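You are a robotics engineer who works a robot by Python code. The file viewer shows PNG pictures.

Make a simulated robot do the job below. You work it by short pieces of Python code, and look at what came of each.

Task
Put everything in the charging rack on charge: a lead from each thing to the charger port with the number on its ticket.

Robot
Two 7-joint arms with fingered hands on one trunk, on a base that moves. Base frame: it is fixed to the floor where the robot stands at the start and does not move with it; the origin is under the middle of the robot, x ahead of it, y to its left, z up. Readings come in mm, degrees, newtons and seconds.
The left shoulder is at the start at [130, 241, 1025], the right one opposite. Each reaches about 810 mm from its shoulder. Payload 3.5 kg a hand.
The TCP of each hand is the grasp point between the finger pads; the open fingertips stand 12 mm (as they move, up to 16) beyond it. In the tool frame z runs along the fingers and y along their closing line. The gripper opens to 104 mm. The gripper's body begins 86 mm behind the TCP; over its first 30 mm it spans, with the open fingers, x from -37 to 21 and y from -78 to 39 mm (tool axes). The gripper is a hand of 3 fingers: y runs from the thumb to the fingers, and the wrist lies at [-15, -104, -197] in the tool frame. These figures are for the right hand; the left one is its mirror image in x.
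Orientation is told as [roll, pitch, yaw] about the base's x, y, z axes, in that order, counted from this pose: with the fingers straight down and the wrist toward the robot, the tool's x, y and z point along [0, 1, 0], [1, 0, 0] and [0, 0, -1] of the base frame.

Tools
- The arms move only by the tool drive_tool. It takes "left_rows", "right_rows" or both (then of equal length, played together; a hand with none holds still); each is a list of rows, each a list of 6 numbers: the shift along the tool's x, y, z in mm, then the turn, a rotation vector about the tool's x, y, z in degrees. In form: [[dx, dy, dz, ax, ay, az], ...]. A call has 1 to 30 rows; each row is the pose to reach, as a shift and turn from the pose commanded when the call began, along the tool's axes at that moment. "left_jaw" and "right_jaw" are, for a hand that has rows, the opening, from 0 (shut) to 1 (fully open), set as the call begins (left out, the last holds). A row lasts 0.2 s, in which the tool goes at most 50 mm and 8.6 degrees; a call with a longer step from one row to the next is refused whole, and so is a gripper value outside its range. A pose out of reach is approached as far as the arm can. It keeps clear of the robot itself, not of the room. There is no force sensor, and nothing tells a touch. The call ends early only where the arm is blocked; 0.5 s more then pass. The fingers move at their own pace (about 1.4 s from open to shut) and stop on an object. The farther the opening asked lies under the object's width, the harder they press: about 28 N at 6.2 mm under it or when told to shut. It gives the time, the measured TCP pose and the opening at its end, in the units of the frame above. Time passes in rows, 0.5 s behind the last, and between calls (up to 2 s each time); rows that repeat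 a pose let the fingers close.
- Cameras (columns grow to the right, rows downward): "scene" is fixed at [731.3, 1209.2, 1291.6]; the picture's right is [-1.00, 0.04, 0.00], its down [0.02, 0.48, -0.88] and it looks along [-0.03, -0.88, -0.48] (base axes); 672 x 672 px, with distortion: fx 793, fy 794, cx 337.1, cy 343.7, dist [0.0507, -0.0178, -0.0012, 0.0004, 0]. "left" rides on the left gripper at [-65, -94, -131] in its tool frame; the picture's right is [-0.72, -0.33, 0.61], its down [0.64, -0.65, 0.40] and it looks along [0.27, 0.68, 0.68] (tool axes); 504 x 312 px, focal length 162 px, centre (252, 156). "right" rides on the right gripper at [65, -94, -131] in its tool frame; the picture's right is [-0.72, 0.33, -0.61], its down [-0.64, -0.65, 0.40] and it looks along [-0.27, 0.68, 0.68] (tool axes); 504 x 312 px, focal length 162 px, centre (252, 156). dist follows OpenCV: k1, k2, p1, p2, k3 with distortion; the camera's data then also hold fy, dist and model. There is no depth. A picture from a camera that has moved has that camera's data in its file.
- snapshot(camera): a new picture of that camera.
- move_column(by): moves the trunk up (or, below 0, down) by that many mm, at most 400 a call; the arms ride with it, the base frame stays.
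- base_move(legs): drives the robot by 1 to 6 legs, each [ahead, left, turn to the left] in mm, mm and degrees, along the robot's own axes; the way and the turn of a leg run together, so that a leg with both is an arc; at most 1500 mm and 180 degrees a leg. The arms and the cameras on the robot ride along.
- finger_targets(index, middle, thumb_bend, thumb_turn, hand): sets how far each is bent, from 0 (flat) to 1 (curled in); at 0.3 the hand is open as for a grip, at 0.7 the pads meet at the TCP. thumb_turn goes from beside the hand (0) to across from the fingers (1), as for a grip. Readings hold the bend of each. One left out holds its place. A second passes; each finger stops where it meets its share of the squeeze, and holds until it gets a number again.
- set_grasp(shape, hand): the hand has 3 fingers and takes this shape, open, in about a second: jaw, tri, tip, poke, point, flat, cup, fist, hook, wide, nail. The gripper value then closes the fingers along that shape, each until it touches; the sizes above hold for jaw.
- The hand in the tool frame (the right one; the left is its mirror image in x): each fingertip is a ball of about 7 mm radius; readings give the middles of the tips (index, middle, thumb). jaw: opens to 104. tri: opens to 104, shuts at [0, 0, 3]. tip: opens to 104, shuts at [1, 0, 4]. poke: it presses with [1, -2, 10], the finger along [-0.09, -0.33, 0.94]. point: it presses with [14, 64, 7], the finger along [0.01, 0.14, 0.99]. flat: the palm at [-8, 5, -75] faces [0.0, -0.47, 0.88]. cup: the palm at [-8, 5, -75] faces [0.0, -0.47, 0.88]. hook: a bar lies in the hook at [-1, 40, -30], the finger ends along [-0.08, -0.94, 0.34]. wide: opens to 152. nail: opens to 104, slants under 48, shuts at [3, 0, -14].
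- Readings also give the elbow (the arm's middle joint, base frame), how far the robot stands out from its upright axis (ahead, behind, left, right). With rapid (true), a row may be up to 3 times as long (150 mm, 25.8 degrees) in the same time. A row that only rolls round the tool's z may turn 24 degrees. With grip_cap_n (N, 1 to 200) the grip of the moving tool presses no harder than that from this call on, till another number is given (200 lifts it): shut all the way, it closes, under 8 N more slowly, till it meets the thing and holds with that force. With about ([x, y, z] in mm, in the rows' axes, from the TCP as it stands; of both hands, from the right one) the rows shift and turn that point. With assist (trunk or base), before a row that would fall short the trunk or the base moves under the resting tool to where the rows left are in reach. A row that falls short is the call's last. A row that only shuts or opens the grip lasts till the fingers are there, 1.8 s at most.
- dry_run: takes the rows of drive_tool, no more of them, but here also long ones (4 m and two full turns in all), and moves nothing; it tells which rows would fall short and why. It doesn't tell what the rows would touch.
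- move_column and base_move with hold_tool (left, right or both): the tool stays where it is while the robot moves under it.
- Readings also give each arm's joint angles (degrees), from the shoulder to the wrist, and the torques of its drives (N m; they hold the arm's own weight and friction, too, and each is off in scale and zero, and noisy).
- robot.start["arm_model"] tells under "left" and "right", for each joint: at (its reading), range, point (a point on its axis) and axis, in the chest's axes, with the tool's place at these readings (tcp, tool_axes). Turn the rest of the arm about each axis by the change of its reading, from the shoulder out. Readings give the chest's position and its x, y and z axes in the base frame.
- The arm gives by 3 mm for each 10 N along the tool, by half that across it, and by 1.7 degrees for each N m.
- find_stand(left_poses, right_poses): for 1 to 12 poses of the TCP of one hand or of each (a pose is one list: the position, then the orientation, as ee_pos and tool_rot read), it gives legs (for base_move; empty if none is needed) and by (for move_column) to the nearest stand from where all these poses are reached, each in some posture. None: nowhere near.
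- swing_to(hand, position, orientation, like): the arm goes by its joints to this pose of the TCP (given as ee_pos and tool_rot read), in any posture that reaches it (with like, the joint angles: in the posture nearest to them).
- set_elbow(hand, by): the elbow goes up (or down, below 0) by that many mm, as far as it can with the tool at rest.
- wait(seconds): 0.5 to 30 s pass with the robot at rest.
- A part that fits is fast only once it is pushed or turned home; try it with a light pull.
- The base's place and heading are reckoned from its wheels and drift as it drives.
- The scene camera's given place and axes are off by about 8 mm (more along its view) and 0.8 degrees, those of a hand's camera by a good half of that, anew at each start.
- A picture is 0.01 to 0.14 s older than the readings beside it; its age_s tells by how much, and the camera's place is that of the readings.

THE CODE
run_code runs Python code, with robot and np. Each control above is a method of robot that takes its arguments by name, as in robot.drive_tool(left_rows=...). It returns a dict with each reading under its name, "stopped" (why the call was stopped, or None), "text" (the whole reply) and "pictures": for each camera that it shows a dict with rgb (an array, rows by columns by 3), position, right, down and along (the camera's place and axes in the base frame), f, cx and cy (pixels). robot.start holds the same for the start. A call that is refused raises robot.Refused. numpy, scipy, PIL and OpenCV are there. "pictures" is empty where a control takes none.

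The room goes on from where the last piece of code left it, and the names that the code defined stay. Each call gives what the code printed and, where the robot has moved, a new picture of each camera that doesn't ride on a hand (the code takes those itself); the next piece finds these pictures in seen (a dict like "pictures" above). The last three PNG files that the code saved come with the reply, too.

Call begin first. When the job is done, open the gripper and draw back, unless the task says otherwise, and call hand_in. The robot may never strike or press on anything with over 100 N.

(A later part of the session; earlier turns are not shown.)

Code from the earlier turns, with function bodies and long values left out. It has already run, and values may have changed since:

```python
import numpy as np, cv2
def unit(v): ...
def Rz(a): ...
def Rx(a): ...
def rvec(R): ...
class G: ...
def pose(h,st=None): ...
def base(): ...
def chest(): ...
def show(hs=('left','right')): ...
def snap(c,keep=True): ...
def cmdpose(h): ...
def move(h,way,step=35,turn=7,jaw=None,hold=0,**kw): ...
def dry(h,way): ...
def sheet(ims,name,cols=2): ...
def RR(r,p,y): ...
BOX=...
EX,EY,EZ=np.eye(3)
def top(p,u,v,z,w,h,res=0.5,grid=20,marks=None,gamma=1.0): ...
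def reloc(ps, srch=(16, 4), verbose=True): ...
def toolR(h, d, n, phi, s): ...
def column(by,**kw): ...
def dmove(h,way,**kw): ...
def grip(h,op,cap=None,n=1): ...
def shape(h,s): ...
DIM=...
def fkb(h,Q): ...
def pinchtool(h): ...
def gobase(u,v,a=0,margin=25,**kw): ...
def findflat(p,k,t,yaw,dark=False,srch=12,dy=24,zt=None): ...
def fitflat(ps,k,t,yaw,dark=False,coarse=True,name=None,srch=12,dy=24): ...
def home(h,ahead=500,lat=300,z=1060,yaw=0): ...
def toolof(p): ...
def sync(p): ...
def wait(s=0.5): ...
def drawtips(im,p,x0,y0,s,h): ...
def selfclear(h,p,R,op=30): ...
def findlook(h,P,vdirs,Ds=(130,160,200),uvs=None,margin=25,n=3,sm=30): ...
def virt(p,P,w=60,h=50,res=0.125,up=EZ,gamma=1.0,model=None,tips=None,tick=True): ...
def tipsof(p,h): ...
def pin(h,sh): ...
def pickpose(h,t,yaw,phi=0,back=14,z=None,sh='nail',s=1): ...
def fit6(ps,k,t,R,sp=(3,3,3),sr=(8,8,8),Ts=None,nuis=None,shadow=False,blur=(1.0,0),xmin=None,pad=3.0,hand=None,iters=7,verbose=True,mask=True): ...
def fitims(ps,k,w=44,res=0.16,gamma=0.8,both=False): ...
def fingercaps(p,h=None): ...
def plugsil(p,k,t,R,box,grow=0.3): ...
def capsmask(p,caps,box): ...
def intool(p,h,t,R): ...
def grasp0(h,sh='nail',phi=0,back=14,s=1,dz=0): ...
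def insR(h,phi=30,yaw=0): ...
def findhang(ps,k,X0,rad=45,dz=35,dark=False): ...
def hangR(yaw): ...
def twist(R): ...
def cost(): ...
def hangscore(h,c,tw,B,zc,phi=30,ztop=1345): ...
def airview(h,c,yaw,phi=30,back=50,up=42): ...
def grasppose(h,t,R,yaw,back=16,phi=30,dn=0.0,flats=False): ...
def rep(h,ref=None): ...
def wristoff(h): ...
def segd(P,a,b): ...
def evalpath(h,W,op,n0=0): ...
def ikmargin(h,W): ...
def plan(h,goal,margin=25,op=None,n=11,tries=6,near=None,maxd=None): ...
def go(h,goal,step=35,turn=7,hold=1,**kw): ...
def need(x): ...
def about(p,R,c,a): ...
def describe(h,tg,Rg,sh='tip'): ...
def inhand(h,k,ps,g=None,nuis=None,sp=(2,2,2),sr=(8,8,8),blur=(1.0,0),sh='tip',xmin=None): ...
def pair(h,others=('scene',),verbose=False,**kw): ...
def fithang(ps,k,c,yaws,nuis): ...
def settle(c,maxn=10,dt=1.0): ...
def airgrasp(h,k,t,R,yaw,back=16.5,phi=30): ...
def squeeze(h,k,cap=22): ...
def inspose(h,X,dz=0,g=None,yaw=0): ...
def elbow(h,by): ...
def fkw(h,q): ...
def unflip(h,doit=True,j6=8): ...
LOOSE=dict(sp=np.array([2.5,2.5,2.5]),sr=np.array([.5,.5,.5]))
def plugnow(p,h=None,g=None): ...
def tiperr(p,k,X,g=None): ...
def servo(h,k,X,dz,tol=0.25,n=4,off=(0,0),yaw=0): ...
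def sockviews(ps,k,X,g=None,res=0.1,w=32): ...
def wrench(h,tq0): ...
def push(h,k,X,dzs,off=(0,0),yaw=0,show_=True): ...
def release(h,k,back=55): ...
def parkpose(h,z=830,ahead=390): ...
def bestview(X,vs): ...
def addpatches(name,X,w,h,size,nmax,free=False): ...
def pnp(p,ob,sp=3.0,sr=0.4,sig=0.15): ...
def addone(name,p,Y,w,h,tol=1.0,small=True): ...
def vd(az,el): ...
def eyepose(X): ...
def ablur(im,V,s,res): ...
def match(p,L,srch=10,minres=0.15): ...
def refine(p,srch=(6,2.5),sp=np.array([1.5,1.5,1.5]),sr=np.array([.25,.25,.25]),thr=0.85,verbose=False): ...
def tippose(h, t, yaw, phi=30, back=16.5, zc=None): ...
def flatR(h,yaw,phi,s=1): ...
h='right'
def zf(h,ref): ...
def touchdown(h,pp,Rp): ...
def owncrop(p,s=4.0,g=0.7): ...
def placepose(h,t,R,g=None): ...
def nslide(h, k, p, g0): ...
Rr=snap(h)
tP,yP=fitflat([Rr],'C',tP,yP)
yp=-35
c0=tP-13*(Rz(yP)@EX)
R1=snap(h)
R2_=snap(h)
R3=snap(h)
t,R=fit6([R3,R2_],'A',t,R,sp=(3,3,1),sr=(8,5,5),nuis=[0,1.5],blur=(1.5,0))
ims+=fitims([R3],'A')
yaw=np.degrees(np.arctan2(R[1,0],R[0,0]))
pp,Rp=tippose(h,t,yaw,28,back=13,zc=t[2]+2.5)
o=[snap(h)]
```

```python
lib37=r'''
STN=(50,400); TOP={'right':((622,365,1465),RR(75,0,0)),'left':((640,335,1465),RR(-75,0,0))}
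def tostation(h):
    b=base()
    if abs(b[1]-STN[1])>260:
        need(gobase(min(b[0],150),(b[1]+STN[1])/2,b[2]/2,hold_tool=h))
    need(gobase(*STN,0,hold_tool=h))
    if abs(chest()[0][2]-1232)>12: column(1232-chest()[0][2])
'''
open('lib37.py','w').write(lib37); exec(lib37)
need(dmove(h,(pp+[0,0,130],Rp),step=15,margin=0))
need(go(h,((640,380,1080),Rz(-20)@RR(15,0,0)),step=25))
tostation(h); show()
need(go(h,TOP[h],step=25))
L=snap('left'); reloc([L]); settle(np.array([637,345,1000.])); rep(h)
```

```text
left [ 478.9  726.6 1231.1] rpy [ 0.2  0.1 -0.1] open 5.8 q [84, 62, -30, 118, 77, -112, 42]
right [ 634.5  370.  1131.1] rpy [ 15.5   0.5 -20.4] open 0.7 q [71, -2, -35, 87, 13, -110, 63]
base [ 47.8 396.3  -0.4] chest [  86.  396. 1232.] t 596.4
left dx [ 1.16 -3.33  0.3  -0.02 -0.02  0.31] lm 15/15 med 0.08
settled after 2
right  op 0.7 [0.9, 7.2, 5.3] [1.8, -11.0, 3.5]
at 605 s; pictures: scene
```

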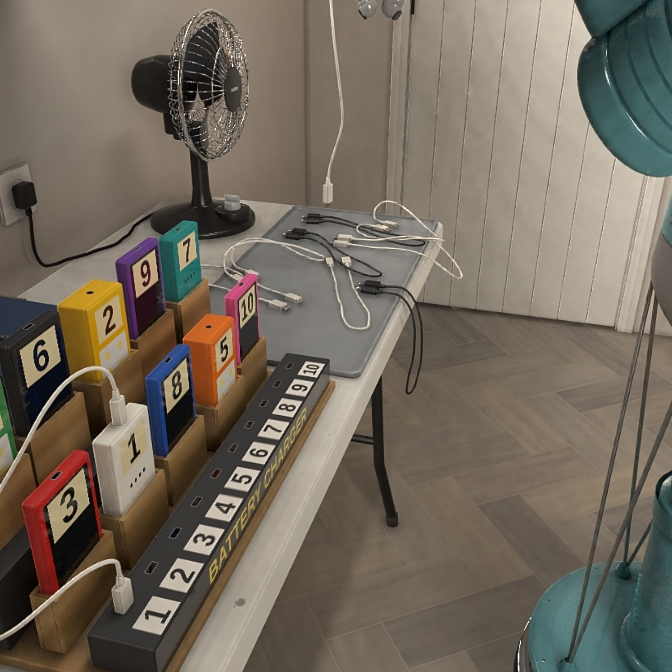

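```python
lib38=r'''
def other(h): return 'left' if h=='right' else 'right'
def roughhang(o,k,dark,z0=980):
    p,R=pose(o); S=snap('scene'); X0=np.array([p[0]+8,p[1]+(-18 if o=='right' else 18),z0])
    c=findhang([S],k,X0,rad=45,dz=60,dark=dark); d=unit(c-S['position']); s=(X0-S['position'])[:2]@d[:2]/(d[:2]@d[:2]); return S['position']+d*s
def lookhang(h,k,dark=False,zt=1000,yaw=None,c=None):
    o=other(h); sg=1 if h=='left' else -1
    if c is None:
        c=roughhang(o,k,dark,pose(o)[0][2]-490)
        if abs(c[2]-zt)>12:
            p,R=cmdpose(o); need(dmove(o,(p+[0,0,zt-c[2]],R),step=10,hold=1)); c[2]=zt
    G.keep=[(c,c+[0,0,430],8)]
    if G.st[h+'_shape']!='tip': shape(h,'tip')
    grip(h,28,cap=200,n=2)
    need(go(h,airview(h,c,(20 if h=='left' else 0) if yaw is None else yaw,back=70,up=50),hold=1,margin=20)); G.keep=[]
    settle(c); P,S=pair(h,verbose=True); c=findhang([S,P],k,c,rad=40,dz=25,dark=dark)
    t,R=fithang([S,P],k,c,[0] if k=='B' else [-67,-22,22,67],[1.5,0]); G.hv=[S,P]; G.ims=fitims([S,P],k,both=True,res=0.2)
    tw=(twist(R)+90)%180-90; print('twist',round(tw)); G.hang=(t,R); return t,R,tw
def second(h,k,yaw):
    t,R=G.hang; c=t-R[:,0]*13; G.keep=[(c,c+[0,0,430],3)]
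    need(go(h,airview(h,c,yaw,back=58,up=45),hold=2,margin=20)); G.keep=[]
    P=snap(h); refine(P); ps=G.hv+[P]
    t,R=fit6(ps,k,t,R,sp=(4,4,4),sr=(8,6,6),nuis=[1.5,1.2,0],blur=(2,1,0),iters=5); G.ims=fitims(ps,k,res=0.2); sync(P)
    print('t',t.round(1),'axis',R[:,0].round(2),'twist',round(twist(R))); G.hang=(t,R); return t,R
def airgrasp(h,k,t,R,yaw,back=16,phi=30,dn=0.8):
    if k=='B':
        d=R[:,0]; n=-Rz(yaw)@EX; n=unit(n-d*(n@d)); R=np.array([d,np.cross(n,d),n]).T
    pg,Rg,n=grasppose(h,t,R,yaw,back=back,phi=phi,dn=dn); way=[(pg+n*42,Rg),(pg,Rg)]
    d=dry(h,way)
    if 'every row' not in d: print(d[:200]); need(False)
    need(move(h,way[:1],step=20)); need(move(h,way[1:],step=12,hold=1)); p0=snap(h)
    grip(h,0,cap=4,n=8); rep(h); p1=snap(h)
    G.g[h]=inhand(h,k,[p1],grasp0(h,'tip',phi,back),sp=(2,0.7,3),sr=(0.5 if k=='B' else 6,4,8),blur=(1.5,0)); G.pre=(pg,Rg,n)
    G.ims+=[virt(p0,t-R[:,0]*8,44,44,0.2,up=-R[:,0],gamma=0.8)]+fitims([p1],k,both=True,res=0.2)
def squeeze(h,k,cap=18):
    grip(h,0,cap=10,n=4); grip(h,0,cap=cap,n=4); wait(1); rep(h); p1=snap(h)
    G.g[h]=inhand(h,k,[p1],sp=(2,0.7,2),sr=(0.5 if k=='B' else 4,3,6),blur=(1.2,0)); G.ims+=fitims([p1],k,both=True,res=0.2); return p1
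'''
open('lib38.py','w').write(lib38); exec(lib38)
t,R,tw=lookhang('left','C'); sheet(G.ims,'a.png',4); show()
```

```text
hang [646.5 300.6 934.1] [0.91]
settled after 2
left no landmarks
hang [ 631.2  344.1 1002. ] [0.91 0.91]
[(10.8, -67), (7.9, -12), (9.4, 42), (10.4, 55)]
t [632.4 343.4 989.6] axis [-0.   -0.01 -1.  ] twist -12.2 sd [0.5 0.6 1.4 2.8 1.1 1.1] nuis [-0.1 -1.1]
twist -12
left [ 564.6  320.  1052.3] rpy [ 59.9   0.2 -69.8] open 29.5 q [91, 6, -98, 108, 16, -80, 21]
right [ 623.5  362.8 1515.7] rpy [75.1 -0.2  0.2] open 0.7 q [106, 11, -22, 63, 70, -77, 74]
base [ 50.5 391.2  -0.1] chest [  87.  392. 1232.] t 615.7
at 616 s; pictures: scene, a.png
```

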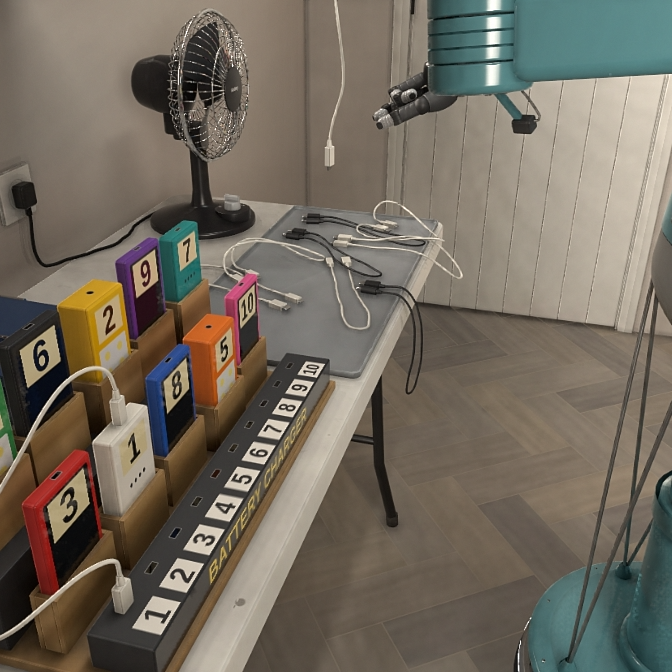

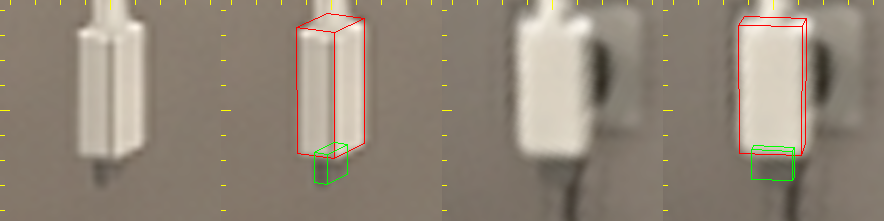

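```python
t,R=second('left','C',tw); airgrasp('left','C',t,R,tw)
c_=G.g['left'][1].T@(pin('left','tip')-G.g['left'][0])
if abs(c_[2]-0.8)<2.2: refC=squeeze('left','C')
sheet(G.ims,'a.png',8)
```

```text
fit C dx [-0.5  1.   0.6  1.   0.2  0.1  0.9 -1.7 -0.5 -0.6] sd [0.43 0.67 1.22 2.81 1.09 0.93] [0.074, 0.094, 0.081]
t [631.6 342.5 990.1] axis [ 0.   -0.01 -1.  ] twist -13
left  op 7.7 [-1.1, 8.7, 3.9] [0.7, -14.2, 3.4]
fit C dx [ 1.  -0.4 -4.2  0.2  0.   1.2] sd [0.52 0.65 1.26 5.69 3.55 4.17] [0.121]
left pinch at (back,w,n) [17.   0.7  4.2] rot (twist,pitch,yaw) [0.2 0.  1.2] tip in tool [-19.61  -0.71  20.22]
at 624 s; pictures: scene, a.png
```

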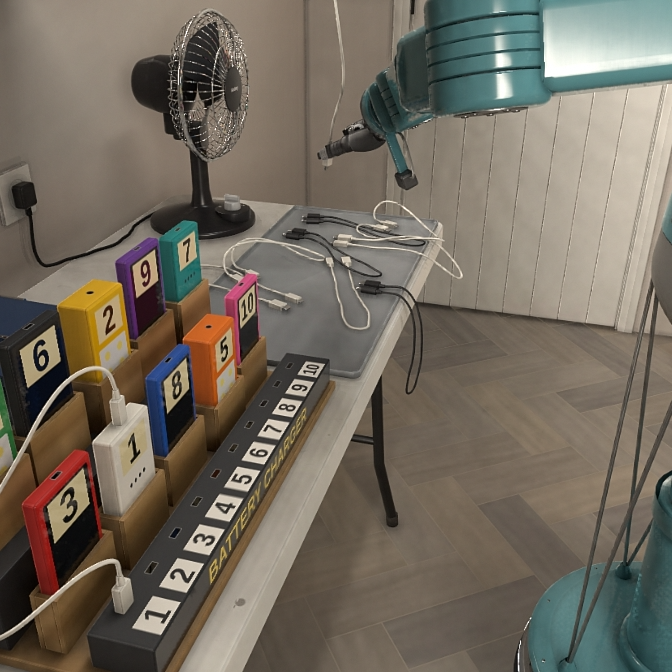

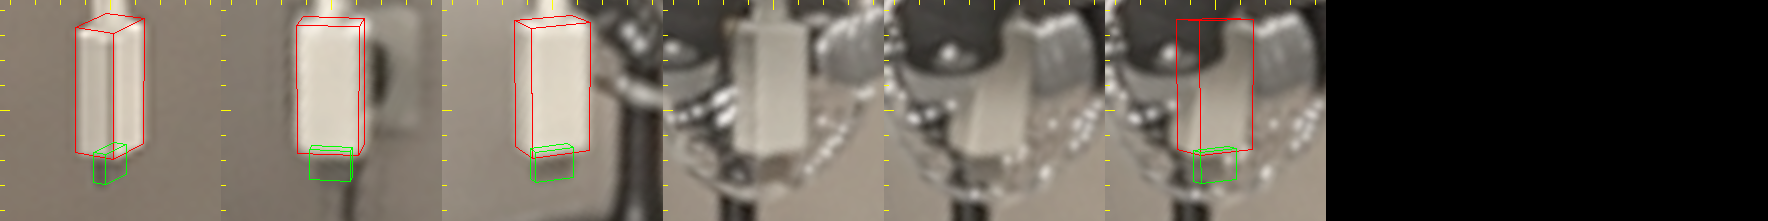

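```python
lib39=r'''
def pinchnow(h,st=None):
    T=np.array((st or G.st)[h+'_fingertips']); c=pin(h,'tip').copy(); c[1]=(T[0,1]+T[2,1])/2+0.3; return c
def describe(h,tg,Rg,sh='tip'):
    R0_=toolR(h,EX,EZ,30,1); c=Rg.T@(pinchnow(h)-tg); G.n=c[2]
    print(h,'pinch(back,w,n)',(c*[-1,1,1]).round(1),'rot(tw,pitch,yaw)',rvec(R0_@Rg).round(1),'tip',(tg+Rg[:,0]*7.5).round(1))
def grasp1(h,phi=30,back=16,n=0.8):
    R=toolR(h,EX,EZ,phi,1); return pinchnow(h)+R.T@[back,0,-n],R.T
'''
open('lib39.py','w').write(lib39); exec(lib39)
ps=pair('left',verbose=True)
G.g['left']=inhand('left','C',ps,grasp1('left'),nuis=[0,1.2],sp=(2,0.7,3),sr=(6,5,8),blur=(1.5,0.7,0)); sheet(fitims(ps,'C',both=True),'a.png',4)
```

```text
left no landmarks
fit C dx [ 0.9 -0.5 -2.7  2.3  1.1 -1.2 -0.7 -1. ] sd [0.53 0.61 1.05 4.13 3.88 3.89] [0.113, 0.063]
left pinch(back,w,n) [16.9  0.3  3.1] rot(tw,pitch,yaw) [ 2.3  1.1 -1.2] tip [-19.8  -3.1  19.6]
at 624 s; pictures: a.png
```

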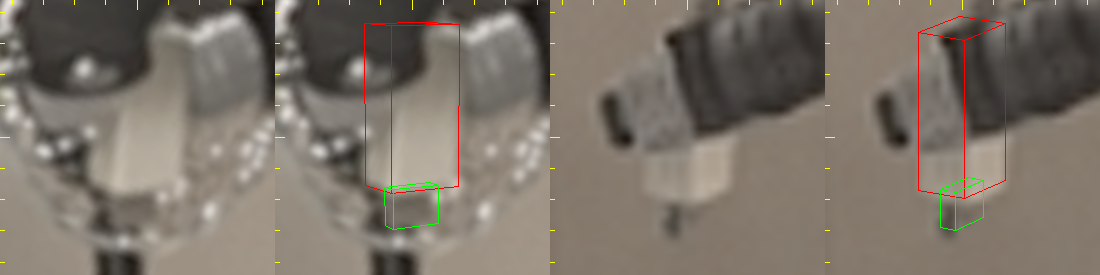

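```python
lib40=r'''
def measure(h,k,g=None,sp=(1.5,1,2.5),sr=(5,5,6),nuis=0.8,others=('scene',),**kw):
    ps=pair(h,others,**kw); sr=(0.3,)+tuple(sr[1:]) if k=='B' else sr
    G.g[h]=inhand(h,k,ps,g,nuis=[0]+[nuis]*len(others),sp=sp,sr=sr,blur=(1.5,0.7,0)); G.ims+=fitims(ps,k,both=True,res=0.2); return ps
def plainpose(h,k):
    t,R=pose(h); tg,Rg=G.g[h]; X=t+R@tg
    need(dmove(h,inspose(h,X,6,yaw=8 if h=='left' else -12),step=15,hold=2))
def tighten(h,cap=18): grip(h,0,cap=10,n=4); grip(h,0,cap=cap,n=4); wait(1); rep(h)
'''
open('lib40.py','w').write(lib40); exec(lib40)
G.ims=[]; tighten('left'); plainpose('left','C'); refC=measure('left','C'); sheet(G.ims,'a.png',4)
```

```text
left  op 5.5 [-1.0, 8.5, 3.6] [-0.5, -12.0, 3.0]
fit C dx [-0.6 -0.1  0.5 -1.   3.  -1.3 -0.1 -0.1] sd [0.46 0.69 0.97 4.46 2.21 4.32] [0.038, 0.084]
left pinch(back,w,n) [16.5  0.9  1.7] rot(tw,pitch,yaw) [ 1.3  4.2 -2.4] tip [-19.3  -3.3  19.2]
at 628 s; pictures: scene, a.png
```

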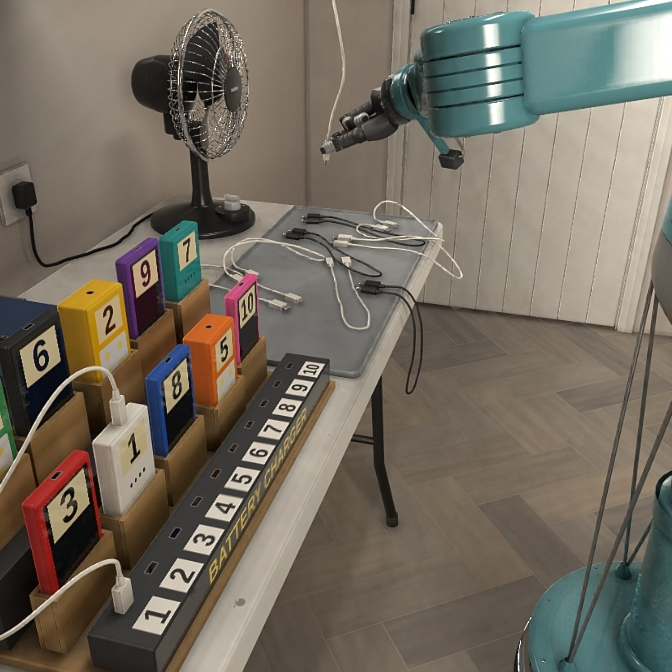

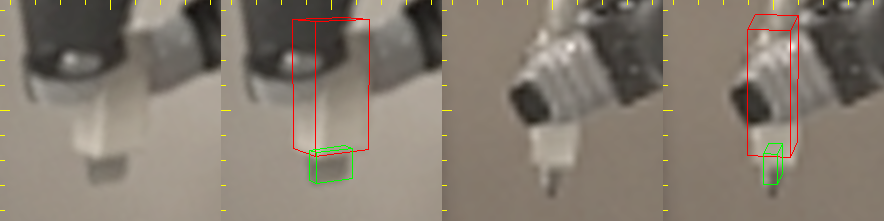

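```python
import inspect
import ast
DEFS={}
files=['lib.py']+['lib%d.py'%i for i in range(2,41)]
for f in files:
    s=open(f).read()
    try: t=ast.parse(s)
    except Exception as e:
        print(f,e); continue
    for n in t.body:
        if isinstance(n,(ast.FunctionDef,ast.ClassDef)):
            DEFS[n.name]=(f,ast.get_source_segment(s,n))
def src(*names):
    for n in names:
        print('#',DEFS[n][0]); print(DEFS[n][1])
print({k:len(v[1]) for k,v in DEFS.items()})
src('pose','cmdpose','show','rep','move','smove','dmove','go','gobase','swing','stand','home','tostation','grip','flatR','hangR')
```

```text
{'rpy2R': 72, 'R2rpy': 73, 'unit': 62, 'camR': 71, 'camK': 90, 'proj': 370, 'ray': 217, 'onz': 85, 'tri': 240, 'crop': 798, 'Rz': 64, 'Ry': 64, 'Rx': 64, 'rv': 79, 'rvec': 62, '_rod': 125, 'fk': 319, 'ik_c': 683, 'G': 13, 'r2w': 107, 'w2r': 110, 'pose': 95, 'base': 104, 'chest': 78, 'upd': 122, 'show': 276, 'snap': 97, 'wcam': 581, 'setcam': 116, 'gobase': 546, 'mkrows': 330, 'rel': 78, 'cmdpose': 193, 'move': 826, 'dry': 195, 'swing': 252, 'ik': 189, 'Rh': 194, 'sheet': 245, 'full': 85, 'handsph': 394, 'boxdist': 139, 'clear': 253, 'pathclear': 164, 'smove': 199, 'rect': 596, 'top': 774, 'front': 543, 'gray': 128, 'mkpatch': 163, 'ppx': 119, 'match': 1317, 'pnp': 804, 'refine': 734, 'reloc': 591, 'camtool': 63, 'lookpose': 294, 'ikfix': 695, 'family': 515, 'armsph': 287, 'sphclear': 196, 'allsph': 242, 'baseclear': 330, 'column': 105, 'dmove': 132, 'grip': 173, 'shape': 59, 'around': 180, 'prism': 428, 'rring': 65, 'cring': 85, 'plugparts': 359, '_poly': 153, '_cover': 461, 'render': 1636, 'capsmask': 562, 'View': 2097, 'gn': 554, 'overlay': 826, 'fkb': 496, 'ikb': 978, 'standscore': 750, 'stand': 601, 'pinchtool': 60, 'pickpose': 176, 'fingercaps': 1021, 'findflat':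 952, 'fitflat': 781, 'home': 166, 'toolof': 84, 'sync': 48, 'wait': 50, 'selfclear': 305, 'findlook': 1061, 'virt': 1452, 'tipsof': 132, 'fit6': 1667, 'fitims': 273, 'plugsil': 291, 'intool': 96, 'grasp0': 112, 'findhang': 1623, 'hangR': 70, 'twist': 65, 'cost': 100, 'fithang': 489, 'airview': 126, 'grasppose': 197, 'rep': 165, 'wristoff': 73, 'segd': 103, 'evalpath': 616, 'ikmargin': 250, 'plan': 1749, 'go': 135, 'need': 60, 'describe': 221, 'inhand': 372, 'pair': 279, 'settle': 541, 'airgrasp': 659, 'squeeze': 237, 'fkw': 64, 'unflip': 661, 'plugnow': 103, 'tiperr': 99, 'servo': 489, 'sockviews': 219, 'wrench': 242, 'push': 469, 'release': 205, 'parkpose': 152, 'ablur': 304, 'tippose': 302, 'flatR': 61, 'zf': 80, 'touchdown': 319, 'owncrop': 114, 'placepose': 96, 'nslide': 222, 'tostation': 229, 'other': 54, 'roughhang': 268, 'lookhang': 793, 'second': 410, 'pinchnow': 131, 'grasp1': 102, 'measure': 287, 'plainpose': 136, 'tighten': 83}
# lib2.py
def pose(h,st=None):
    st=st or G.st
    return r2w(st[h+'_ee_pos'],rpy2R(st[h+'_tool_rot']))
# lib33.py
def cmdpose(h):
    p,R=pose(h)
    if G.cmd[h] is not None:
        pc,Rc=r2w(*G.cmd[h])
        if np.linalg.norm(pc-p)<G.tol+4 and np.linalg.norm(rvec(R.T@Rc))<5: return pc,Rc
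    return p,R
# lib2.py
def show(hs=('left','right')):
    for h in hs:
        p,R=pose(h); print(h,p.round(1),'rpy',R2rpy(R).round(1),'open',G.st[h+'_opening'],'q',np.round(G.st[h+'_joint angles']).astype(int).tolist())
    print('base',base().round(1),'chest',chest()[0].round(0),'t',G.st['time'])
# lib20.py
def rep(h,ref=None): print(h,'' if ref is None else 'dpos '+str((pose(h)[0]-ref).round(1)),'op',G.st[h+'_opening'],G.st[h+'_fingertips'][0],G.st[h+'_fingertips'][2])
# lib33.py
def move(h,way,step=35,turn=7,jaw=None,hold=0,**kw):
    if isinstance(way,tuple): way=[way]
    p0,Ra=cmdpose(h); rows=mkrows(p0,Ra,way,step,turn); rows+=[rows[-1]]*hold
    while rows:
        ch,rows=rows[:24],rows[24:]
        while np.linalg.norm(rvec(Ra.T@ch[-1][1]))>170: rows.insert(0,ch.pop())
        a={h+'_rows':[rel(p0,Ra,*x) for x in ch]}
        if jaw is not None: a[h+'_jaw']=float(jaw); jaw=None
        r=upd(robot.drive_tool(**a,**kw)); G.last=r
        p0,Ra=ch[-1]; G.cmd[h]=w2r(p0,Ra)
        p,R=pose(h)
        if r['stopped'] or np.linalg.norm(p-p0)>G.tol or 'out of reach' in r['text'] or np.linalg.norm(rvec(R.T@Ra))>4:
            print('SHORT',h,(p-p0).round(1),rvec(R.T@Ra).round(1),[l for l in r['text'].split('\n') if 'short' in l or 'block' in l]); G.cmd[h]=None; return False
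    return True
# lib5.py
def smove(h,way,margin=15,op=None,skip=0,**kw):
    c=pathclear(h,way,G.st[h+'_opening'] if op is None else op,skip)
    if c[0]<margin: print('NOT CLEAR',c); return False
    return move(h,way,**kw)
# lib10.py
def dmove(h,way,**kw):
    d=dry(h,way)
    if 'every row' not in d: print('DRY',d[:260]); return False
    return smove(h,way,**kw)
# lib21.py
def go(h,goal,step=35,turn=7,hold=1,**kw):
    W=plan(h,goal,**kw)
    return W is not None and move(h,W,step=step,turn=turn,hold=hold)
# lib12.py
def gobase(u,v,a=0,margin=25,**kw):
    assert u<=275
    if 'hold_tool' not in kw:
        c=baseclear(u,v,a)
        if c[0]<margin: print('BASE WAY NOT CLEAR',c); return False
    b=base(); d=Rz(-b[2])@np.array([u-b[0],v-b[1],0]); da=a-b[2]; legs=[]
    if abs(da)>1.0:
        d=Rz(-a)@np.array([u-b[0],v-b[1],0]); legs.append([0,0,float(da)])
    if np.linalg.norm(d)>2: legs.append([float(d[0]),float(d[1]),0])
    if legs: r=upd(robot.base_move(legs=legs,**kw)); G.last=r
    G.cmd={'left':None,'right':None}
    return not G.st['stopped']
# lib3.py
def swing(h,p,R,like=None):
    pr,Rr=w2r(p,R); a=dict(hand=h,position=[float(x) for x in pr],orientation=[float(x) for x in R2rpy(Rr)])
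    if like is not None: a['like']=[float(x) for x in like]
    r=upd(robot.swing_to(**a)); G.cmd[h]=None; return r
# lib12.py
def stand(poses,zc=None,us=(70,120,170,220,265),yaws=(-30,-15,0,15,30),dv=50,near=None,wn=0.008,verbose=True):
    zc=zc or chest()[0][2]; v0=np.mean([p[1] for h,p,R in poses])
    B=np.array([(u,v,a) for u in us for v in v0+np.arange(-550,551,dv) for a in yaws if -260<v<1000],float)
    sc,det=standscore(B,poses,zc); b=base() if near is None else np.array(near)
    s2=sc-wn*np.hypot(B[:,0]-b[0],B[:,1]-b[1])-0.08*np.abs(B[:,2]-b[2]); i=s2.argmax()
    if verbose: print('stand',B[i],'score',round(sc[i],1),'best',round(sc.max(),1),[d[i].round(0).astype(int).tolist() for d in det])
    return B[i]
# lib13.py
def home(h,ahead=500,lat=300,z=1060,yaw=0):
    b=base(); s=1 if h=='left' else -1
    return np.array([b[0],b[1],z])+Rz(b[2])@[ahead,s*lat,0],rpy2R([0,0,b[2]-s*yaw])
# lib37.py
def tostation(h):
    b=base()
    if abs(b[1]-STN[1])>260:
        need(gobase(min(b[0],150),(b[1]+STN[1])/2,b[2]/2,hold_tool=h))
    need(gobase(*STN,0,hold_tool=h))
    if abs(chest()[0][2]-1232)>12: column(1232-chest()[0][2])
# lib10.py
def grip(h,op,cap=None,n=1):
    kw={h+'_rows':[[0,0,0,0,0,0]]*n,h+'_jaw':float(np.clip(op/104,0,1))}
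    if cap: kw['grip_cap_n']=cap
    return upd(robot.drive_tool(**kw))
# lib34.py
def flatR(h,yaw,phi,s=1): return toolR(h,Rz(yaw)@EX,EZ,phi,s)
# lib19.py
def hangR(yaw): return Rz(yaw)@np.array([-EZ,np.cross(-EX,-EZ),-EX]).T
at 628 s; pictures: none, as the robot has not moved
```

```python
src('plan','evalpath','ikmargin','clear','handsph','pathclear','lookhang','roughhang','second','airgrasp','grasppose','tighten','plainpose','measure','inhand','pair','describe','settle','grasp1','grasp0','pinchnow','nslide','fit6','fitims','airview','fithang','twist')
```

```text
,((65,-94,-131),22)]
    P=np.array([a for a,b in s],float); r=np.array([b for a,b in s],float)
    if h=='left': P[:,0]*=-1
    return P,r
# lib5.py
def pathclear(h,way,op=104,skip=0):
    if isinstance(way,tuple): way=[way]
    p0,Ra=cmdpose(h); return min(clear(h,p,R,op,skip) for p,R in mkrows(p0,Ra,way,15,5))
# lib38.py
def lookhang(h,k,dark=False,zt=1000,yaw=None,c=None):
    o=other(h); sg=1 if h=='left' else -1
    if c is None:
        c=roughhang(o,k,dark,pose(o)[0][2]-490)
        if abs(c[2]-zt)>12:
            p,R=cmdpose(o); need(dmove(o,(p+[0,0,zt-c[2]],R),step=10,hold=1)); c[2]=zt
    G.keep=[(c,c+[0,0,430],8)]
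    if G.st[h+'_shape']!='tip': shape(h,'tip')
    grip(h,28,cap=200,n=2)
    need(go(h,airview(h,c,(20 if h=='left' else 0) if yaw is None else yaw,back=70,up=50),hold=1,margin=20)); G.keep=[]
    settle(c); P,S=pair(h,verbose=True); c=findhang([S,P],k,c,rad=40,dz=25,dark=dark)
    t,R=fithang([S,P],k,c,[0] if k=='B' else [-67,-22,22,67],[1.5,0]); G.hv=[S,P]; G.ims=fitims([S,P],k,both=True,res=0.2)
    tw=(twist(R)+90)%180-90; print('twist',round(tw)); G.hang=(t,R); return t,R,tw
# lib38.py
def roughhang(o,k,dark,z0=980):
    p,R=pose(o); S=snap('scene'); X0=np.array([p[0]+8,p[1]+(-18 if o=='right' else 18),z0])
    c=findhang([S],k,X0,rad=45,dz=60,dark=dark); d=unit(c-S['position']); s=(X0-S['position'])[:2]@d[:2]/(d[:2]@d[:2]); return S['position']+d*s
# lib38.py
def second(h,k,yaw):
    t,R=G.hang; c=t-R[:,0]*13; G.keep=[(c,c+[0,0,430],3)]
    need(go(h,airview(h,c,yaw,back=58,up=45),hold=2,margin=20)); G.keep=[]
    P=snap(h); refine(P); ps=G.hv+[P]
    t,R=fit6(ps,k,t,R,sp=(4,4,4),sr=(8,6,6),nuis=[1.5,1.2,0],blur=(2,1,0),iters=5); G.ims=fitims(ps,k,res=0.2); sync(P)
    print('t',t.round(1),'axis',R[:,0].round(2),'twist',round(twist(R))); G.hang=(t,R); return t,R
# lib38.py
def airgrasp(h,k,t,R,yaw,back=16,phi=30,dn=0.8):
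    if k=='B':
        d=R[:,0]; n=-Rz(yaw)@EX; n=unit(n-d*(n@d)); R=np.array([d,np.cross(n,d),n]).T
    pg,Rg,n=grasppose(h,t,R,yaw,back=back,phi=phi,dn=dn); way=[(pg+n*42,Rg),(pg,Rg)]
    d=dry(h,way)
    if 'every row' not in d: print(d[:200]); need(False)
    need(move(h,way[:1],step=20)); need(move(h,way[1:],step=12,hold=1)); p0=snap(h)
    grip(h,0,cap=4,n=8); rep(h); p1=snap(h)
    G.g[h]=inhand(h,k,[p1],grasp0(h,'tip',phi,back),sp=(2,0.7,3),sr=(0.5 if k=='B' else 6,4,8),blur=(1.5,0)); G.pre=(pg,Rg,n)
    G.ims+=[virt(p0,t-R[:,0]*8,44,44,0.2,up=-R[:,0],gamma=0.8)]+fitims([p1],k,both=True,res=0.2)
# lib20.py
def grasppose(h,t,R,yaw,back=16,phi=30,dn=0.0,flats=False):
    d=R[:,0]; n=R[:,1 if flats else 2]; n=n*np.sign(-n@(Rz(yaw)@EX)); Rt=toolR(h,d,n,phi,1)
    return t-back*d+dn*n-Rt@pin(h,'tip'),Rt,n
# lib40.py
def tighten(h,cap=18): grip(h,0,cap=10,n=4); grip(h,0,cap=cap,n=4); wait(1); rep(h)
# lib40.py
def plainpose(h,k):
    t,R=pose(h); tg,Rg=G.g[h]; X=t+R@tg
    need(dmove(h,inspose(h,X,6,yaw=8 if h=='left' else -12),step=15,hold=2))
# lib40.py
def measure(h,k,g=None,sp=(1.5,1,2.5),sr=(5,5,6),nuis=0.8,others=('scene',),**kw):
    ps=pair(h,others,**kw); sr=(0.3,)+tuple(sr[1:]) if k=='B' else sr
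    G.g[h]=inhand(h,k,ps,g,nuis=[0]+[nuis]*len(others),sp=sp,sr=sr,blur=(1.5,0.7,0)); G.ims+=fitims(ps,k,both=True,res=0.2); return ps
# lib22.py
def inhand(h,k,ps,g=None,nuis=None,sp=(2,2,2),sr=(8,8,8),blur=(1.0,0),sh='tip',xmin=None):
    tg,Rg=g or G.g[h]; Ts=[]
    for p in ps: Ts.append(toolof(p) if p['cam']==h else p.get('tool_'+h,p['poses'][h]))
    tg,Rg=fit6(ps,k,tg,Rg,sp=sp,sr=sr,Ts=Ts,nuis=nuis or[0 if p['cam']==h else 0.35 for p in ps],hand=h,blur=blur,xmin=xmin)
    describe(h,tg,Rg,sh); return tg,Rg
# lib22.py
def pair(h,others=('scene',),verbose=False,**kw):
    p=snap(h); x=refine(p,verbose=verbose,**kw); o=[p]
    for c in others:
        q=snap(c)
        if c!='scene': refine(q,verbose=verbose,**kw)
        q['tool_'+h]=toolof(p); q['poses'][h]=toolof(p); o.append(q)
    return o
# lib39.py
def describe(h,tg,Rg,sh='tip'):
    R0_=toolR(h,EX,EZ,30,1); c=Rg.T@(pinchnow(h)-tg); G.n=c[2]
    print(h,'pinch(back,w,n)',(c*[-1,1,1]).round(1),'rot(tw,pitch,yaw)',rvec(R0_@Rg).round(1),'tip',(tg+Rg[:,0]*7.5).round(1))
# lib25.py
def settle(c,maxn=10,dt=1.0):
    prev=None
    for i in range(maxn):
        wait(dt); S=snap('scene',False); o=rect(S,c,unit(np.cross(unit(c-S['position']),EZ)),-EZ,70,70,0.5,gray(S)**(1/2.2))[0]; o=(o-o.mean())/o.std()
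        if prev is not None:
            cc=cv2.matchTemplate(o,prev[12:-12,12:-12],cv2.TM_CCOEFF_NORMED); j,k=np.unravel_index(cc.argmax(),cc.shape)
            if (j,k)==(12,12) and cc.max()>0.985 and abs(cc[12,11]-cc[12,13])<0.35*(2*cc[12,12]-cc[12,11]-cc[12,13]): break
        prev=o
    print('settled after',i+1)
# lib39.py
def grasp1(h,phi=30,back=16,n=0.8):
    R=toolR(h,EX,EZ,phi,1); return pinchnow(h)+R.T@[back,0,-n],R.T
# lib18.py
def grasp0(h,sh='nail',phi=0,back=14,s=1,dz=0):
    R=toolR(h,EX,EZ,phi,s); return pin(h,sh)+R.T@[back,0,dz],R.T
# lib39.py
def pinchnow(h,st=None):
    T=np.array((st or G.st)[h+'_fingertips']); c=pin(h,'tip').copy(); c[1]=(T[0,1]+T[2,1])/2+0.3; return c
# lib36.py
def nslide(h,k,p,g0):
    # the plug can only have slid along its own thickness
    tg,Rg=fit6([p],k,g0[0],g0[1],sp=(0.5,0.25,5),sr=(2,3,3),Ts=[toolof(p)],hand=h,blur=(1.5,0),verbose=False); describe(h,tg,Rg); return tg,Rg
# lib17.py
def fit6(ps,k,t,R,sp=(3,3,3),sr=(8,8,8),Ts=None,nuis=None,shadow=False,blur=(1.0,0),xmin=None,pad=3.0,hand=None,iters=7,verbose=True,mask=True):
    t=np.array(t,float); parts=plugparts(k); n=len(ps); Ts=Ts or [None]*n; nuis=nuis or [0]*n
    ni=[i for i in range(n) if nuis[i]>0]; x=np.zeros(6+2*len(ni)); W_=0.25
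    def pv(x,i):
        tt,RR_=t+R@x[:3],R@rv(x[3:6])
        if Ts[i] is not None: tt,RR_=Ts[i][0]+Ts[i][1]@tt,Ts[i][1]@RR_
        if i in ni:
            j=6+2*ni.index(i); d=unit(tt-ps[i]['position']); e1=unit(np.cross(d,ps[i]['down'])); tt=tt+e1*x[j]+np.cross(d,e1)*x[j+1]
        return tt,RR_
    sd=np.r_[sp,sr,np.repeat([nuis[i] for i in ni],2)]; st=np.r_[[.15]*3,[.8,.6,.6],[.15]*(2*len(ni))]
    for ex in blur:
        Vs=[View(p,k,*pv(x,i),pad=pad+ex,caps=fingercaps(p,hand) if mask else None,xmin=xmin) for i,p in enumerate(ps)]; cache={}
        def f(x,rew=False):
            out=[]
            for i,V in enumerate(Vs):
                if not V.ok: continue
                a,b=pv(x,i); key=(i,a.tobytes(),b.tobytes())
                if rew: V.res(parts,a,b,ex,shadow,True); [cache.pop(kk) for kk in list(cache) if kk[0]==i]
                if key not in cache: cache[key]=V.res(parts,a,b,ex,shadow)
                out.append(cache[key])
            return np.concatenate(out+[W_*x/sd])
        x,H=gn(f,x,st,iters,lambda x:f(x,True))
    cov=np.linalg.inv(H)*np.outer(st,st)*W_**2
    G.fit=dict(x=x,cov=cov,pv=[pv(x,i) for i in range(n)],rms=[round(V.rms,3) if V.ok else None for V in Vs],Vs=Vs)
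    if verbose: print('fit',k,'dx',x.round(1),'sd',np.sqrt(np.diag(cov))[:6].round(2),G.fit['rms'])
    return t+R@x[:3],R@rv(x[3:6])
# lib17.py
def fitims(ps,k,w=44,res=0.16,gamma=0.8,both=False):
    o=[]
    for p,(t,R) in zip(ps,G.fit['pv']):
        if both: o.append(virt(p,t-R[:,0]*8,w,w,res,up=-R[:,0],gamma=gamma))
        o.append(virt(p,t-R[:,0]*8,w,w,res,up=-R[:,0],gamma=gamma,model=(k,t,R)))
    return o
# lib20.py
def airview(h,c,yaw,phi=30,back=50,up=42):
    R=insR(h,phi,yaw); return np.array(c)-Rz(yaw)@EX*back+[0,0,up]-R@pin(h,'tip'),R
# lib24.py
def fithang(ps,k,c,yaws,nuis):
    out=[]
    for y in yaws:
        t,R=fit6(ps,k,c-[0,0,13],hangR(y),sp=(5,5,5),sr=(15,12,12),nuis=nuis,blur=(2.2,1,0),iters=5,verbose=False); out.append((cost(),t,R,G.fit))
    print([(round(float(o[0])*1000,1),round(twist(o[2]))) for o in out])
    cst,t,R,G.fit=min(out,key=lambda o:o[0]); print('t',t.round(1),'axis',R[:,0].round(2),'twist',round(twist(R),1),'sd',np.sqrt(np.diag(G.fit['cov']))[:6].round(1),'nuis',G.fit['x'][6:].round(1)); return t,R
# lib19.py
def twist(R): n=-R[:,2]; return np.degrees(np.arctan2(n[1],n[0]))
at 628 s; pictures: none, as the robot has not moved
```

```python
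src('servo','plugnow','tiperr','sockviews','wrench','push','release','parkpose','tippose','touchdown','placepose','fitflat','findflat','top','front','virt','crop','owncrop','sheet','full','reloc','refine','snap','sync','toolof','wcam','pickpose','pinchtool','lookpose','plugparts','column')
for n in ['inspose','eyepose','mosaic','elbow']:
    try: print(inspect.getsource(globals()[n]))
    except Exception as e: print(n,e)
print(BOX); print(DIM); print(LOOSE)
```

```text
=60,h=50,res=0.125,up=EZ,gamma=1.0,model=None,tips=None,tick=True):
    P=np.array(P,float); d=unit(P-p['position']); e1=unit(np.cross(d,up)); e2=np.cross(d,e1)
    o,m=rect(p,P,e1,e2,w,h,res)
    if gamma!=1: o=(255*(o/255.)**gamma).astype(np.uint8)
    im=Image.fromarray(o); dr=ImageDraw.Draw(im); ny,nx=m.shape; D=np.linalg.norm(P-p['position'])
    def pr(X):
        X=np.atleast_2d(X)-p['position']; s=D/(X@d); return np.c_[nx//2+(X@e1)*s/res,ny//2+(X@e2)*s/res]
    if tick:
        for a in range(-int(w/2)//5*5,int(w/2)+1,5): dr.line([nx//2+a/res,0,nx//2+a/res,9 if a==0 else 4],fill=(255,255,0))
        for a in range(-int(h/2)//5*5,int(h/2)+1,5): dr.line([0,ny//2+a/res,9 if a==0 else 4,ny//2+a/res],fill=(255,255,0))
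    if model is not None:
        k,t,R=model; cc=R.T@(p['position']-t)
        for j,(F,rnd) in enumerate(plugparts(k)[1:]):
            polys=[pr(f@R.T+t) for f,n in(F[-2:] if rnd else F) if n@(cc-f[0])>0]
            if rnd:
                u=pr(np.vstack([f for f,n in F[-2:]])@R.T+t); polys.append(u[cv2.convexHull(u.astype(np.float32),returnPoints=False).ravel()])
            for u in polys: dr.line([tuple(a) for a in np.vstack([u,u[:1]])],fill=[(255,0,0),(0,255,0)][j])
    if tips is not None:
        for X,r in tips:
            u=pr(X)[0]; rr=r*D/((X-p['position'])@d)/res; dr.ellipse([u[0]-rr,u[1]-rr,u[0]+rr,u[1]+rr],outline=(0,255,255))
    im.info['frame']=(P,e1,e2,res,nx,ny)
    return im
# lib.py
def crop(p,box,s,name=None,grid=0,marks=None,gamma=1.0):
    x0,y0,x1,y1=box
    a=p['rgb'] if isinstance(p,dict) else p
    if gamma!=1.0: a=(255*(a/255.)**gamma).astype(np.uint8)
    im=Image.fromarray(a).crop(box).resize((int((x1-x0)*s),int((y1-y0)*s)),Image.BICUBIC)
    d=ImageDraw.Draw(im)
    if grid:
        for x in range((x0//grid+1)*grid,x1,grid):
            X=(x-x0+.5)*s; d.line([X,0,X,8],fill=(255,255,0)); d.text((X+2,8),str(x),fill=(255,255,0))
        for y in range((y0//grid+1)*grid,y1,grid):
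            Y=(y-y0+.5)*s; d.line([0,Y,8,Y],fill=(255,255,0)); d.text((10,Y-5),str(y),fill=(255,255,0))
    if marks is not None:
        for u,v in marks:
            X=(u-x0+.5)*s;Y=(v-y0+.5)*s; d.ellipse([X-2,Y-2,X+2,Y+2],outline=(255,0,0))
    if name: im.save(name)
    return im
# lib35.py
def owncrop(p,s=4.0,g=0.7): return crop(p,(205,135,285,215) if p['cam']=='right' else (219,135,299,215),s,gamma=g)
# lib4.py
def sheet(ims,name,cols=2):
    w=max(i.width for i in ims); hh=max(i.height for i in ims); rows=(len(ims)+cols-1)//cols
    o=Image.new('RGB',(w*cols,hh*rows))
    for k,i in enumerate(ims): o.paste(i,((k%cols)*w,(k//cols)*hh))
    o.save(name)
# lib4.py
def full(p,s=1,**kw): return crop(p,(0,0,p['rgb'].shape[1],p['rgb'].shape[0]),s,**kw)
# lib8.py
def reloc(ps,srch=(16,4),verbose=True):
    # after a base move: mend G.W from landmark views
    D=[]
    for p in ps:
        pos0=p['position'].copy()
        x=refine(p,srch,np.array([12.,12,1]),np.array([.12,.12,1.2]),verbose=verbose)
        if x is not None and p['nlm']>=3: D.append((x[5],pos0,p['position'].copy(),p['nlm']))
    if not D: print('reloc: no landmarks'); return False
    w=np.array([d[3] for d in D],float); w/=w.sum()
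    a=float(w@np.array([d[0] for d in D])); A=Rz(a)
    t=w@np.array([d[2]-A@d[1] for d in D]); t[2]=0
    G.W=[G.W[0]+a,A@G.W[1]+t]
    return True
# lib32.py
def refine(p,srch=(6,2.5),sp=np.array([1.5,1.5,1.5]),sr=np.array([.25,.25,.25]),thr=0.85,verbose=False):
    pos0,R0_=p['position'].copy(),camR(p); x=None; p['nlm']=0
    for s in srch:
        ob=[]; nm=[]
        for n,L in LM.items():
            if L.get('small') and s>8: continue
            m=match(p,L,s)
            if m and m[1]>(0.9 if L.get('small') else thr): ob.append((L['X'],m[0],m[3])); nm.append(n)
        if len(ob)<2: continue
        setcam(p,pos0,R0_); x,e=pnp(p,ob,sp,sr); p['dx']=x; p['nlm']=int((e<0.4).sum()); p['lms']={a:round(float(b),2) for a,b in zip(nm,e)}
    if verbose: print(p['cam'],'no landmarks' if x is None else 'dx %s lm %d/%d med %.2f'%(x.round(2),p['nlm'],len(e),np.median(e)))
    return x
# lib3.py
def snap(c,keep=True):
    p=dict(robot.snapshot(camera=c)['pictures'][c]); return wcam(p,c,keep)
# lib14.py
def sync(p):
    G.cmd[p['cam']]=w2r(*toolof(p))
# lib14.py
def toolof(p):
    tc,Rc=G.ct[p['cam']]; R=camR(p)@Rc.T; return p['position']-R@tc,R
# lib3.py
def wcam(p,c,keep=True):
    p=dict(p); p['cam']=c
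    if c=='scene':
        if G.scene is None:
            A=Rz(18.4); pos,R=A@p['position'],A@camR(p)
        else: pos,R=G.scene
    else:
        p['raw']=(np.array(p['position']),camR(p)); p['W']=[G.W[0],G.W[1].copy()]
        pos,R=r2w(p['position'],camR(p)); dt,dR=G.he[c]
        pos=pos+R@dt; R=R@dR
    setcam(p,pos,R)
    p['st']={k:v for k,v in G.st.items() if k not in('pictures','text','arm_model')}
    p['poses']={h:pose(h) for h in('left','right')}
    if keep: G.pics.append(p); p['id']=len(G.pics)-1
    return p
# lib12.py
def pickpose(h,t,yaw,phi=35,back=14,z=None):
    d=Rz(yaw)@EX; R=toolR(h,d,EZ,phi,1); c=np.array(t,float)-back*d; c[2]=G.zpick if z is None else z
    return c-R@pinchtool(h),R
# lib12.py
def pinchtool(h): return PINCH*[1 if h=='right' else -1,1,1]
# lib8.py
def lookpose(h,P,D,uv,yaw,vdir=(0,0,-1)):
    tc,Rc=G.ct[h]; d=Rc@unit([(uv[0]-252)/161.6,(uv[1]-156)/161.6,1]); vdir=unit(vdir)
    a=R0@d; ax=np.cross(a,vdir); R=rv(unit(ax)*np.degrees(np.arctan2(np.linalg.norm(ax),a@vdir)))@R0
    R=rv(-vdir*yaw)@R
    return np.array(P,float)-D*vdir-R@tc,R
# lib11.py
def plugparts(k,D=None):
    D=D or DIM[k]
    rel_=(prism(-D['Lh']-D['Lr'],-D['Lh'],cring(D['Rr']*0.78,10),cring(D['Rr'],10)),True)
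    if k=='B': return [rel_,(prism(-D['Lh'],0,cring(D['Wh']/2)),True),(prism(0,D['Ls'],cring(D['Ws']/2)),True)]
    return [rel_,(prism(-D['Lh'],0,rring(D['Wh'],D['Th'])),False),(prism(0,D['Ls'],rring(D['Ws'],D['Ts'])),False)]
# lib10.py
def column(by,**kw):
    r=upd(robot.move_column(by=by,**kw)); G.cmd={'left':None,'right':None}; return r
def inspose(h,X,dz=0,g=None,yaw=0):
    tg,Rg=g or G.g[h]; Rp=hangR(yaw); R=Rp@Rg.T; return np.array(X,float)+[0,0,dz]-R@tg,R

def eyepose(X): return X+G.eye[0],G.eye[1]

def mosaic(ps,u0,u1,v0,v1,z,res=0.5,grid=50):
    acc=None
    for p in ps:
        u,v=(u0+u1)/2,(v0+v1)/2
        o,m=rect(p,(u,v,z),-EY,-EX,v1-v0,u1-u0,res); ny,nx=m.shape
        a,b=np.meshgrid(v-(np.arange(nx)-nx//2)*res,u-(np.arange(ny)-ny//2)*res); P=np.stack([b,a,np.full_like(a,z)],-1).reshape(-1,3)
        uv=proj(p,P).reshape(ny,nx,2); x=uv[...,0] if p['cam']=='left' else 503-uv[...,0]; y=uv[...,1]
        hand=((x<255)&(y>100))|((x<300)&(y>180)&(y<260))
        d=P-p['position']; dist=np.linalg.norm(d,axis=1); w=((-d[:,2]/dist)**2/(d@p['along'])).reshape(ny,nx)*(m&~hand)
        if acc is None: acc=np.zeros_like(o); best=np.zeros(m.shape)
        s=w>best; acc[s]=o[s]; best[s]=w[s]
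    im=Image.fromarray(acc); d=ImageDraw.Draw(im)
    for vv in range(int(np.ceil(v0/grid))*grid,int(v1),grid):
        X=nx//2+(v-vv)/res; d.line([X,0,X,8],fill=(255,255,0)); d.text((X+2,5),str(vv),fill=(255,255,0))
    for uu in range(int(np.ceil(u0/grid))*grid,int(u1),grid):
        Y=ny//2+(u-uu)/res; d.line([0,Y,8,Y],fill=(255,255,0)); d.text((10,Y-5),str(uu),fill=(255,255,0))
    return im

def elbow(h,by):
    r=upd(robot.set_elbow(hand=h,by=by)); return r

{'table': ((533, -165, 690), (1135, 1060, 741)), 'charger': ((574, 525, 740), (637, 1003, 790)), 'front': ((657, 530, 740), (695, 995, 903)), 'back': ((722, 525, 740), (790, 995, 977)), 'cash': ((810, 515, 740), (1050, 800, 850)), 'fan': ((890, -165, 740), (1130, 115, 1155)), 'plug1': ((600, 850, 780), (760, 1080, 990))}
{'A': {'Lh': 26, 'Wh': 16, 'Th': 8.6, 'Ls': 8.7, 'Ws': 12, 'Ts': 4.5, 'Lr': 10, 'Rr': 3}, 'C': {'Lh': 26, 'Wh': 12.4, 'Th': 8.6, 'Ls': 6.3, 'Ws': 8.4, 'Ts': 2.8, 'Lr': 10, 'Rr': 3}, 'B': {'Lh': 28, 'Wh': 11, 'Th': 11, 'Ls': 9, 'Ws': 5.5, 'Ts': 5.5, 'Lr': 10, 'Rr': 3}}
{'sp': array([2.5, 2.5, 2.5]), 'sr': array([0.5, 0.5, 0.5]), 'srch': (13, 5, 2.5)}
at 628 s; pictures: none, as the robot has not moved
```

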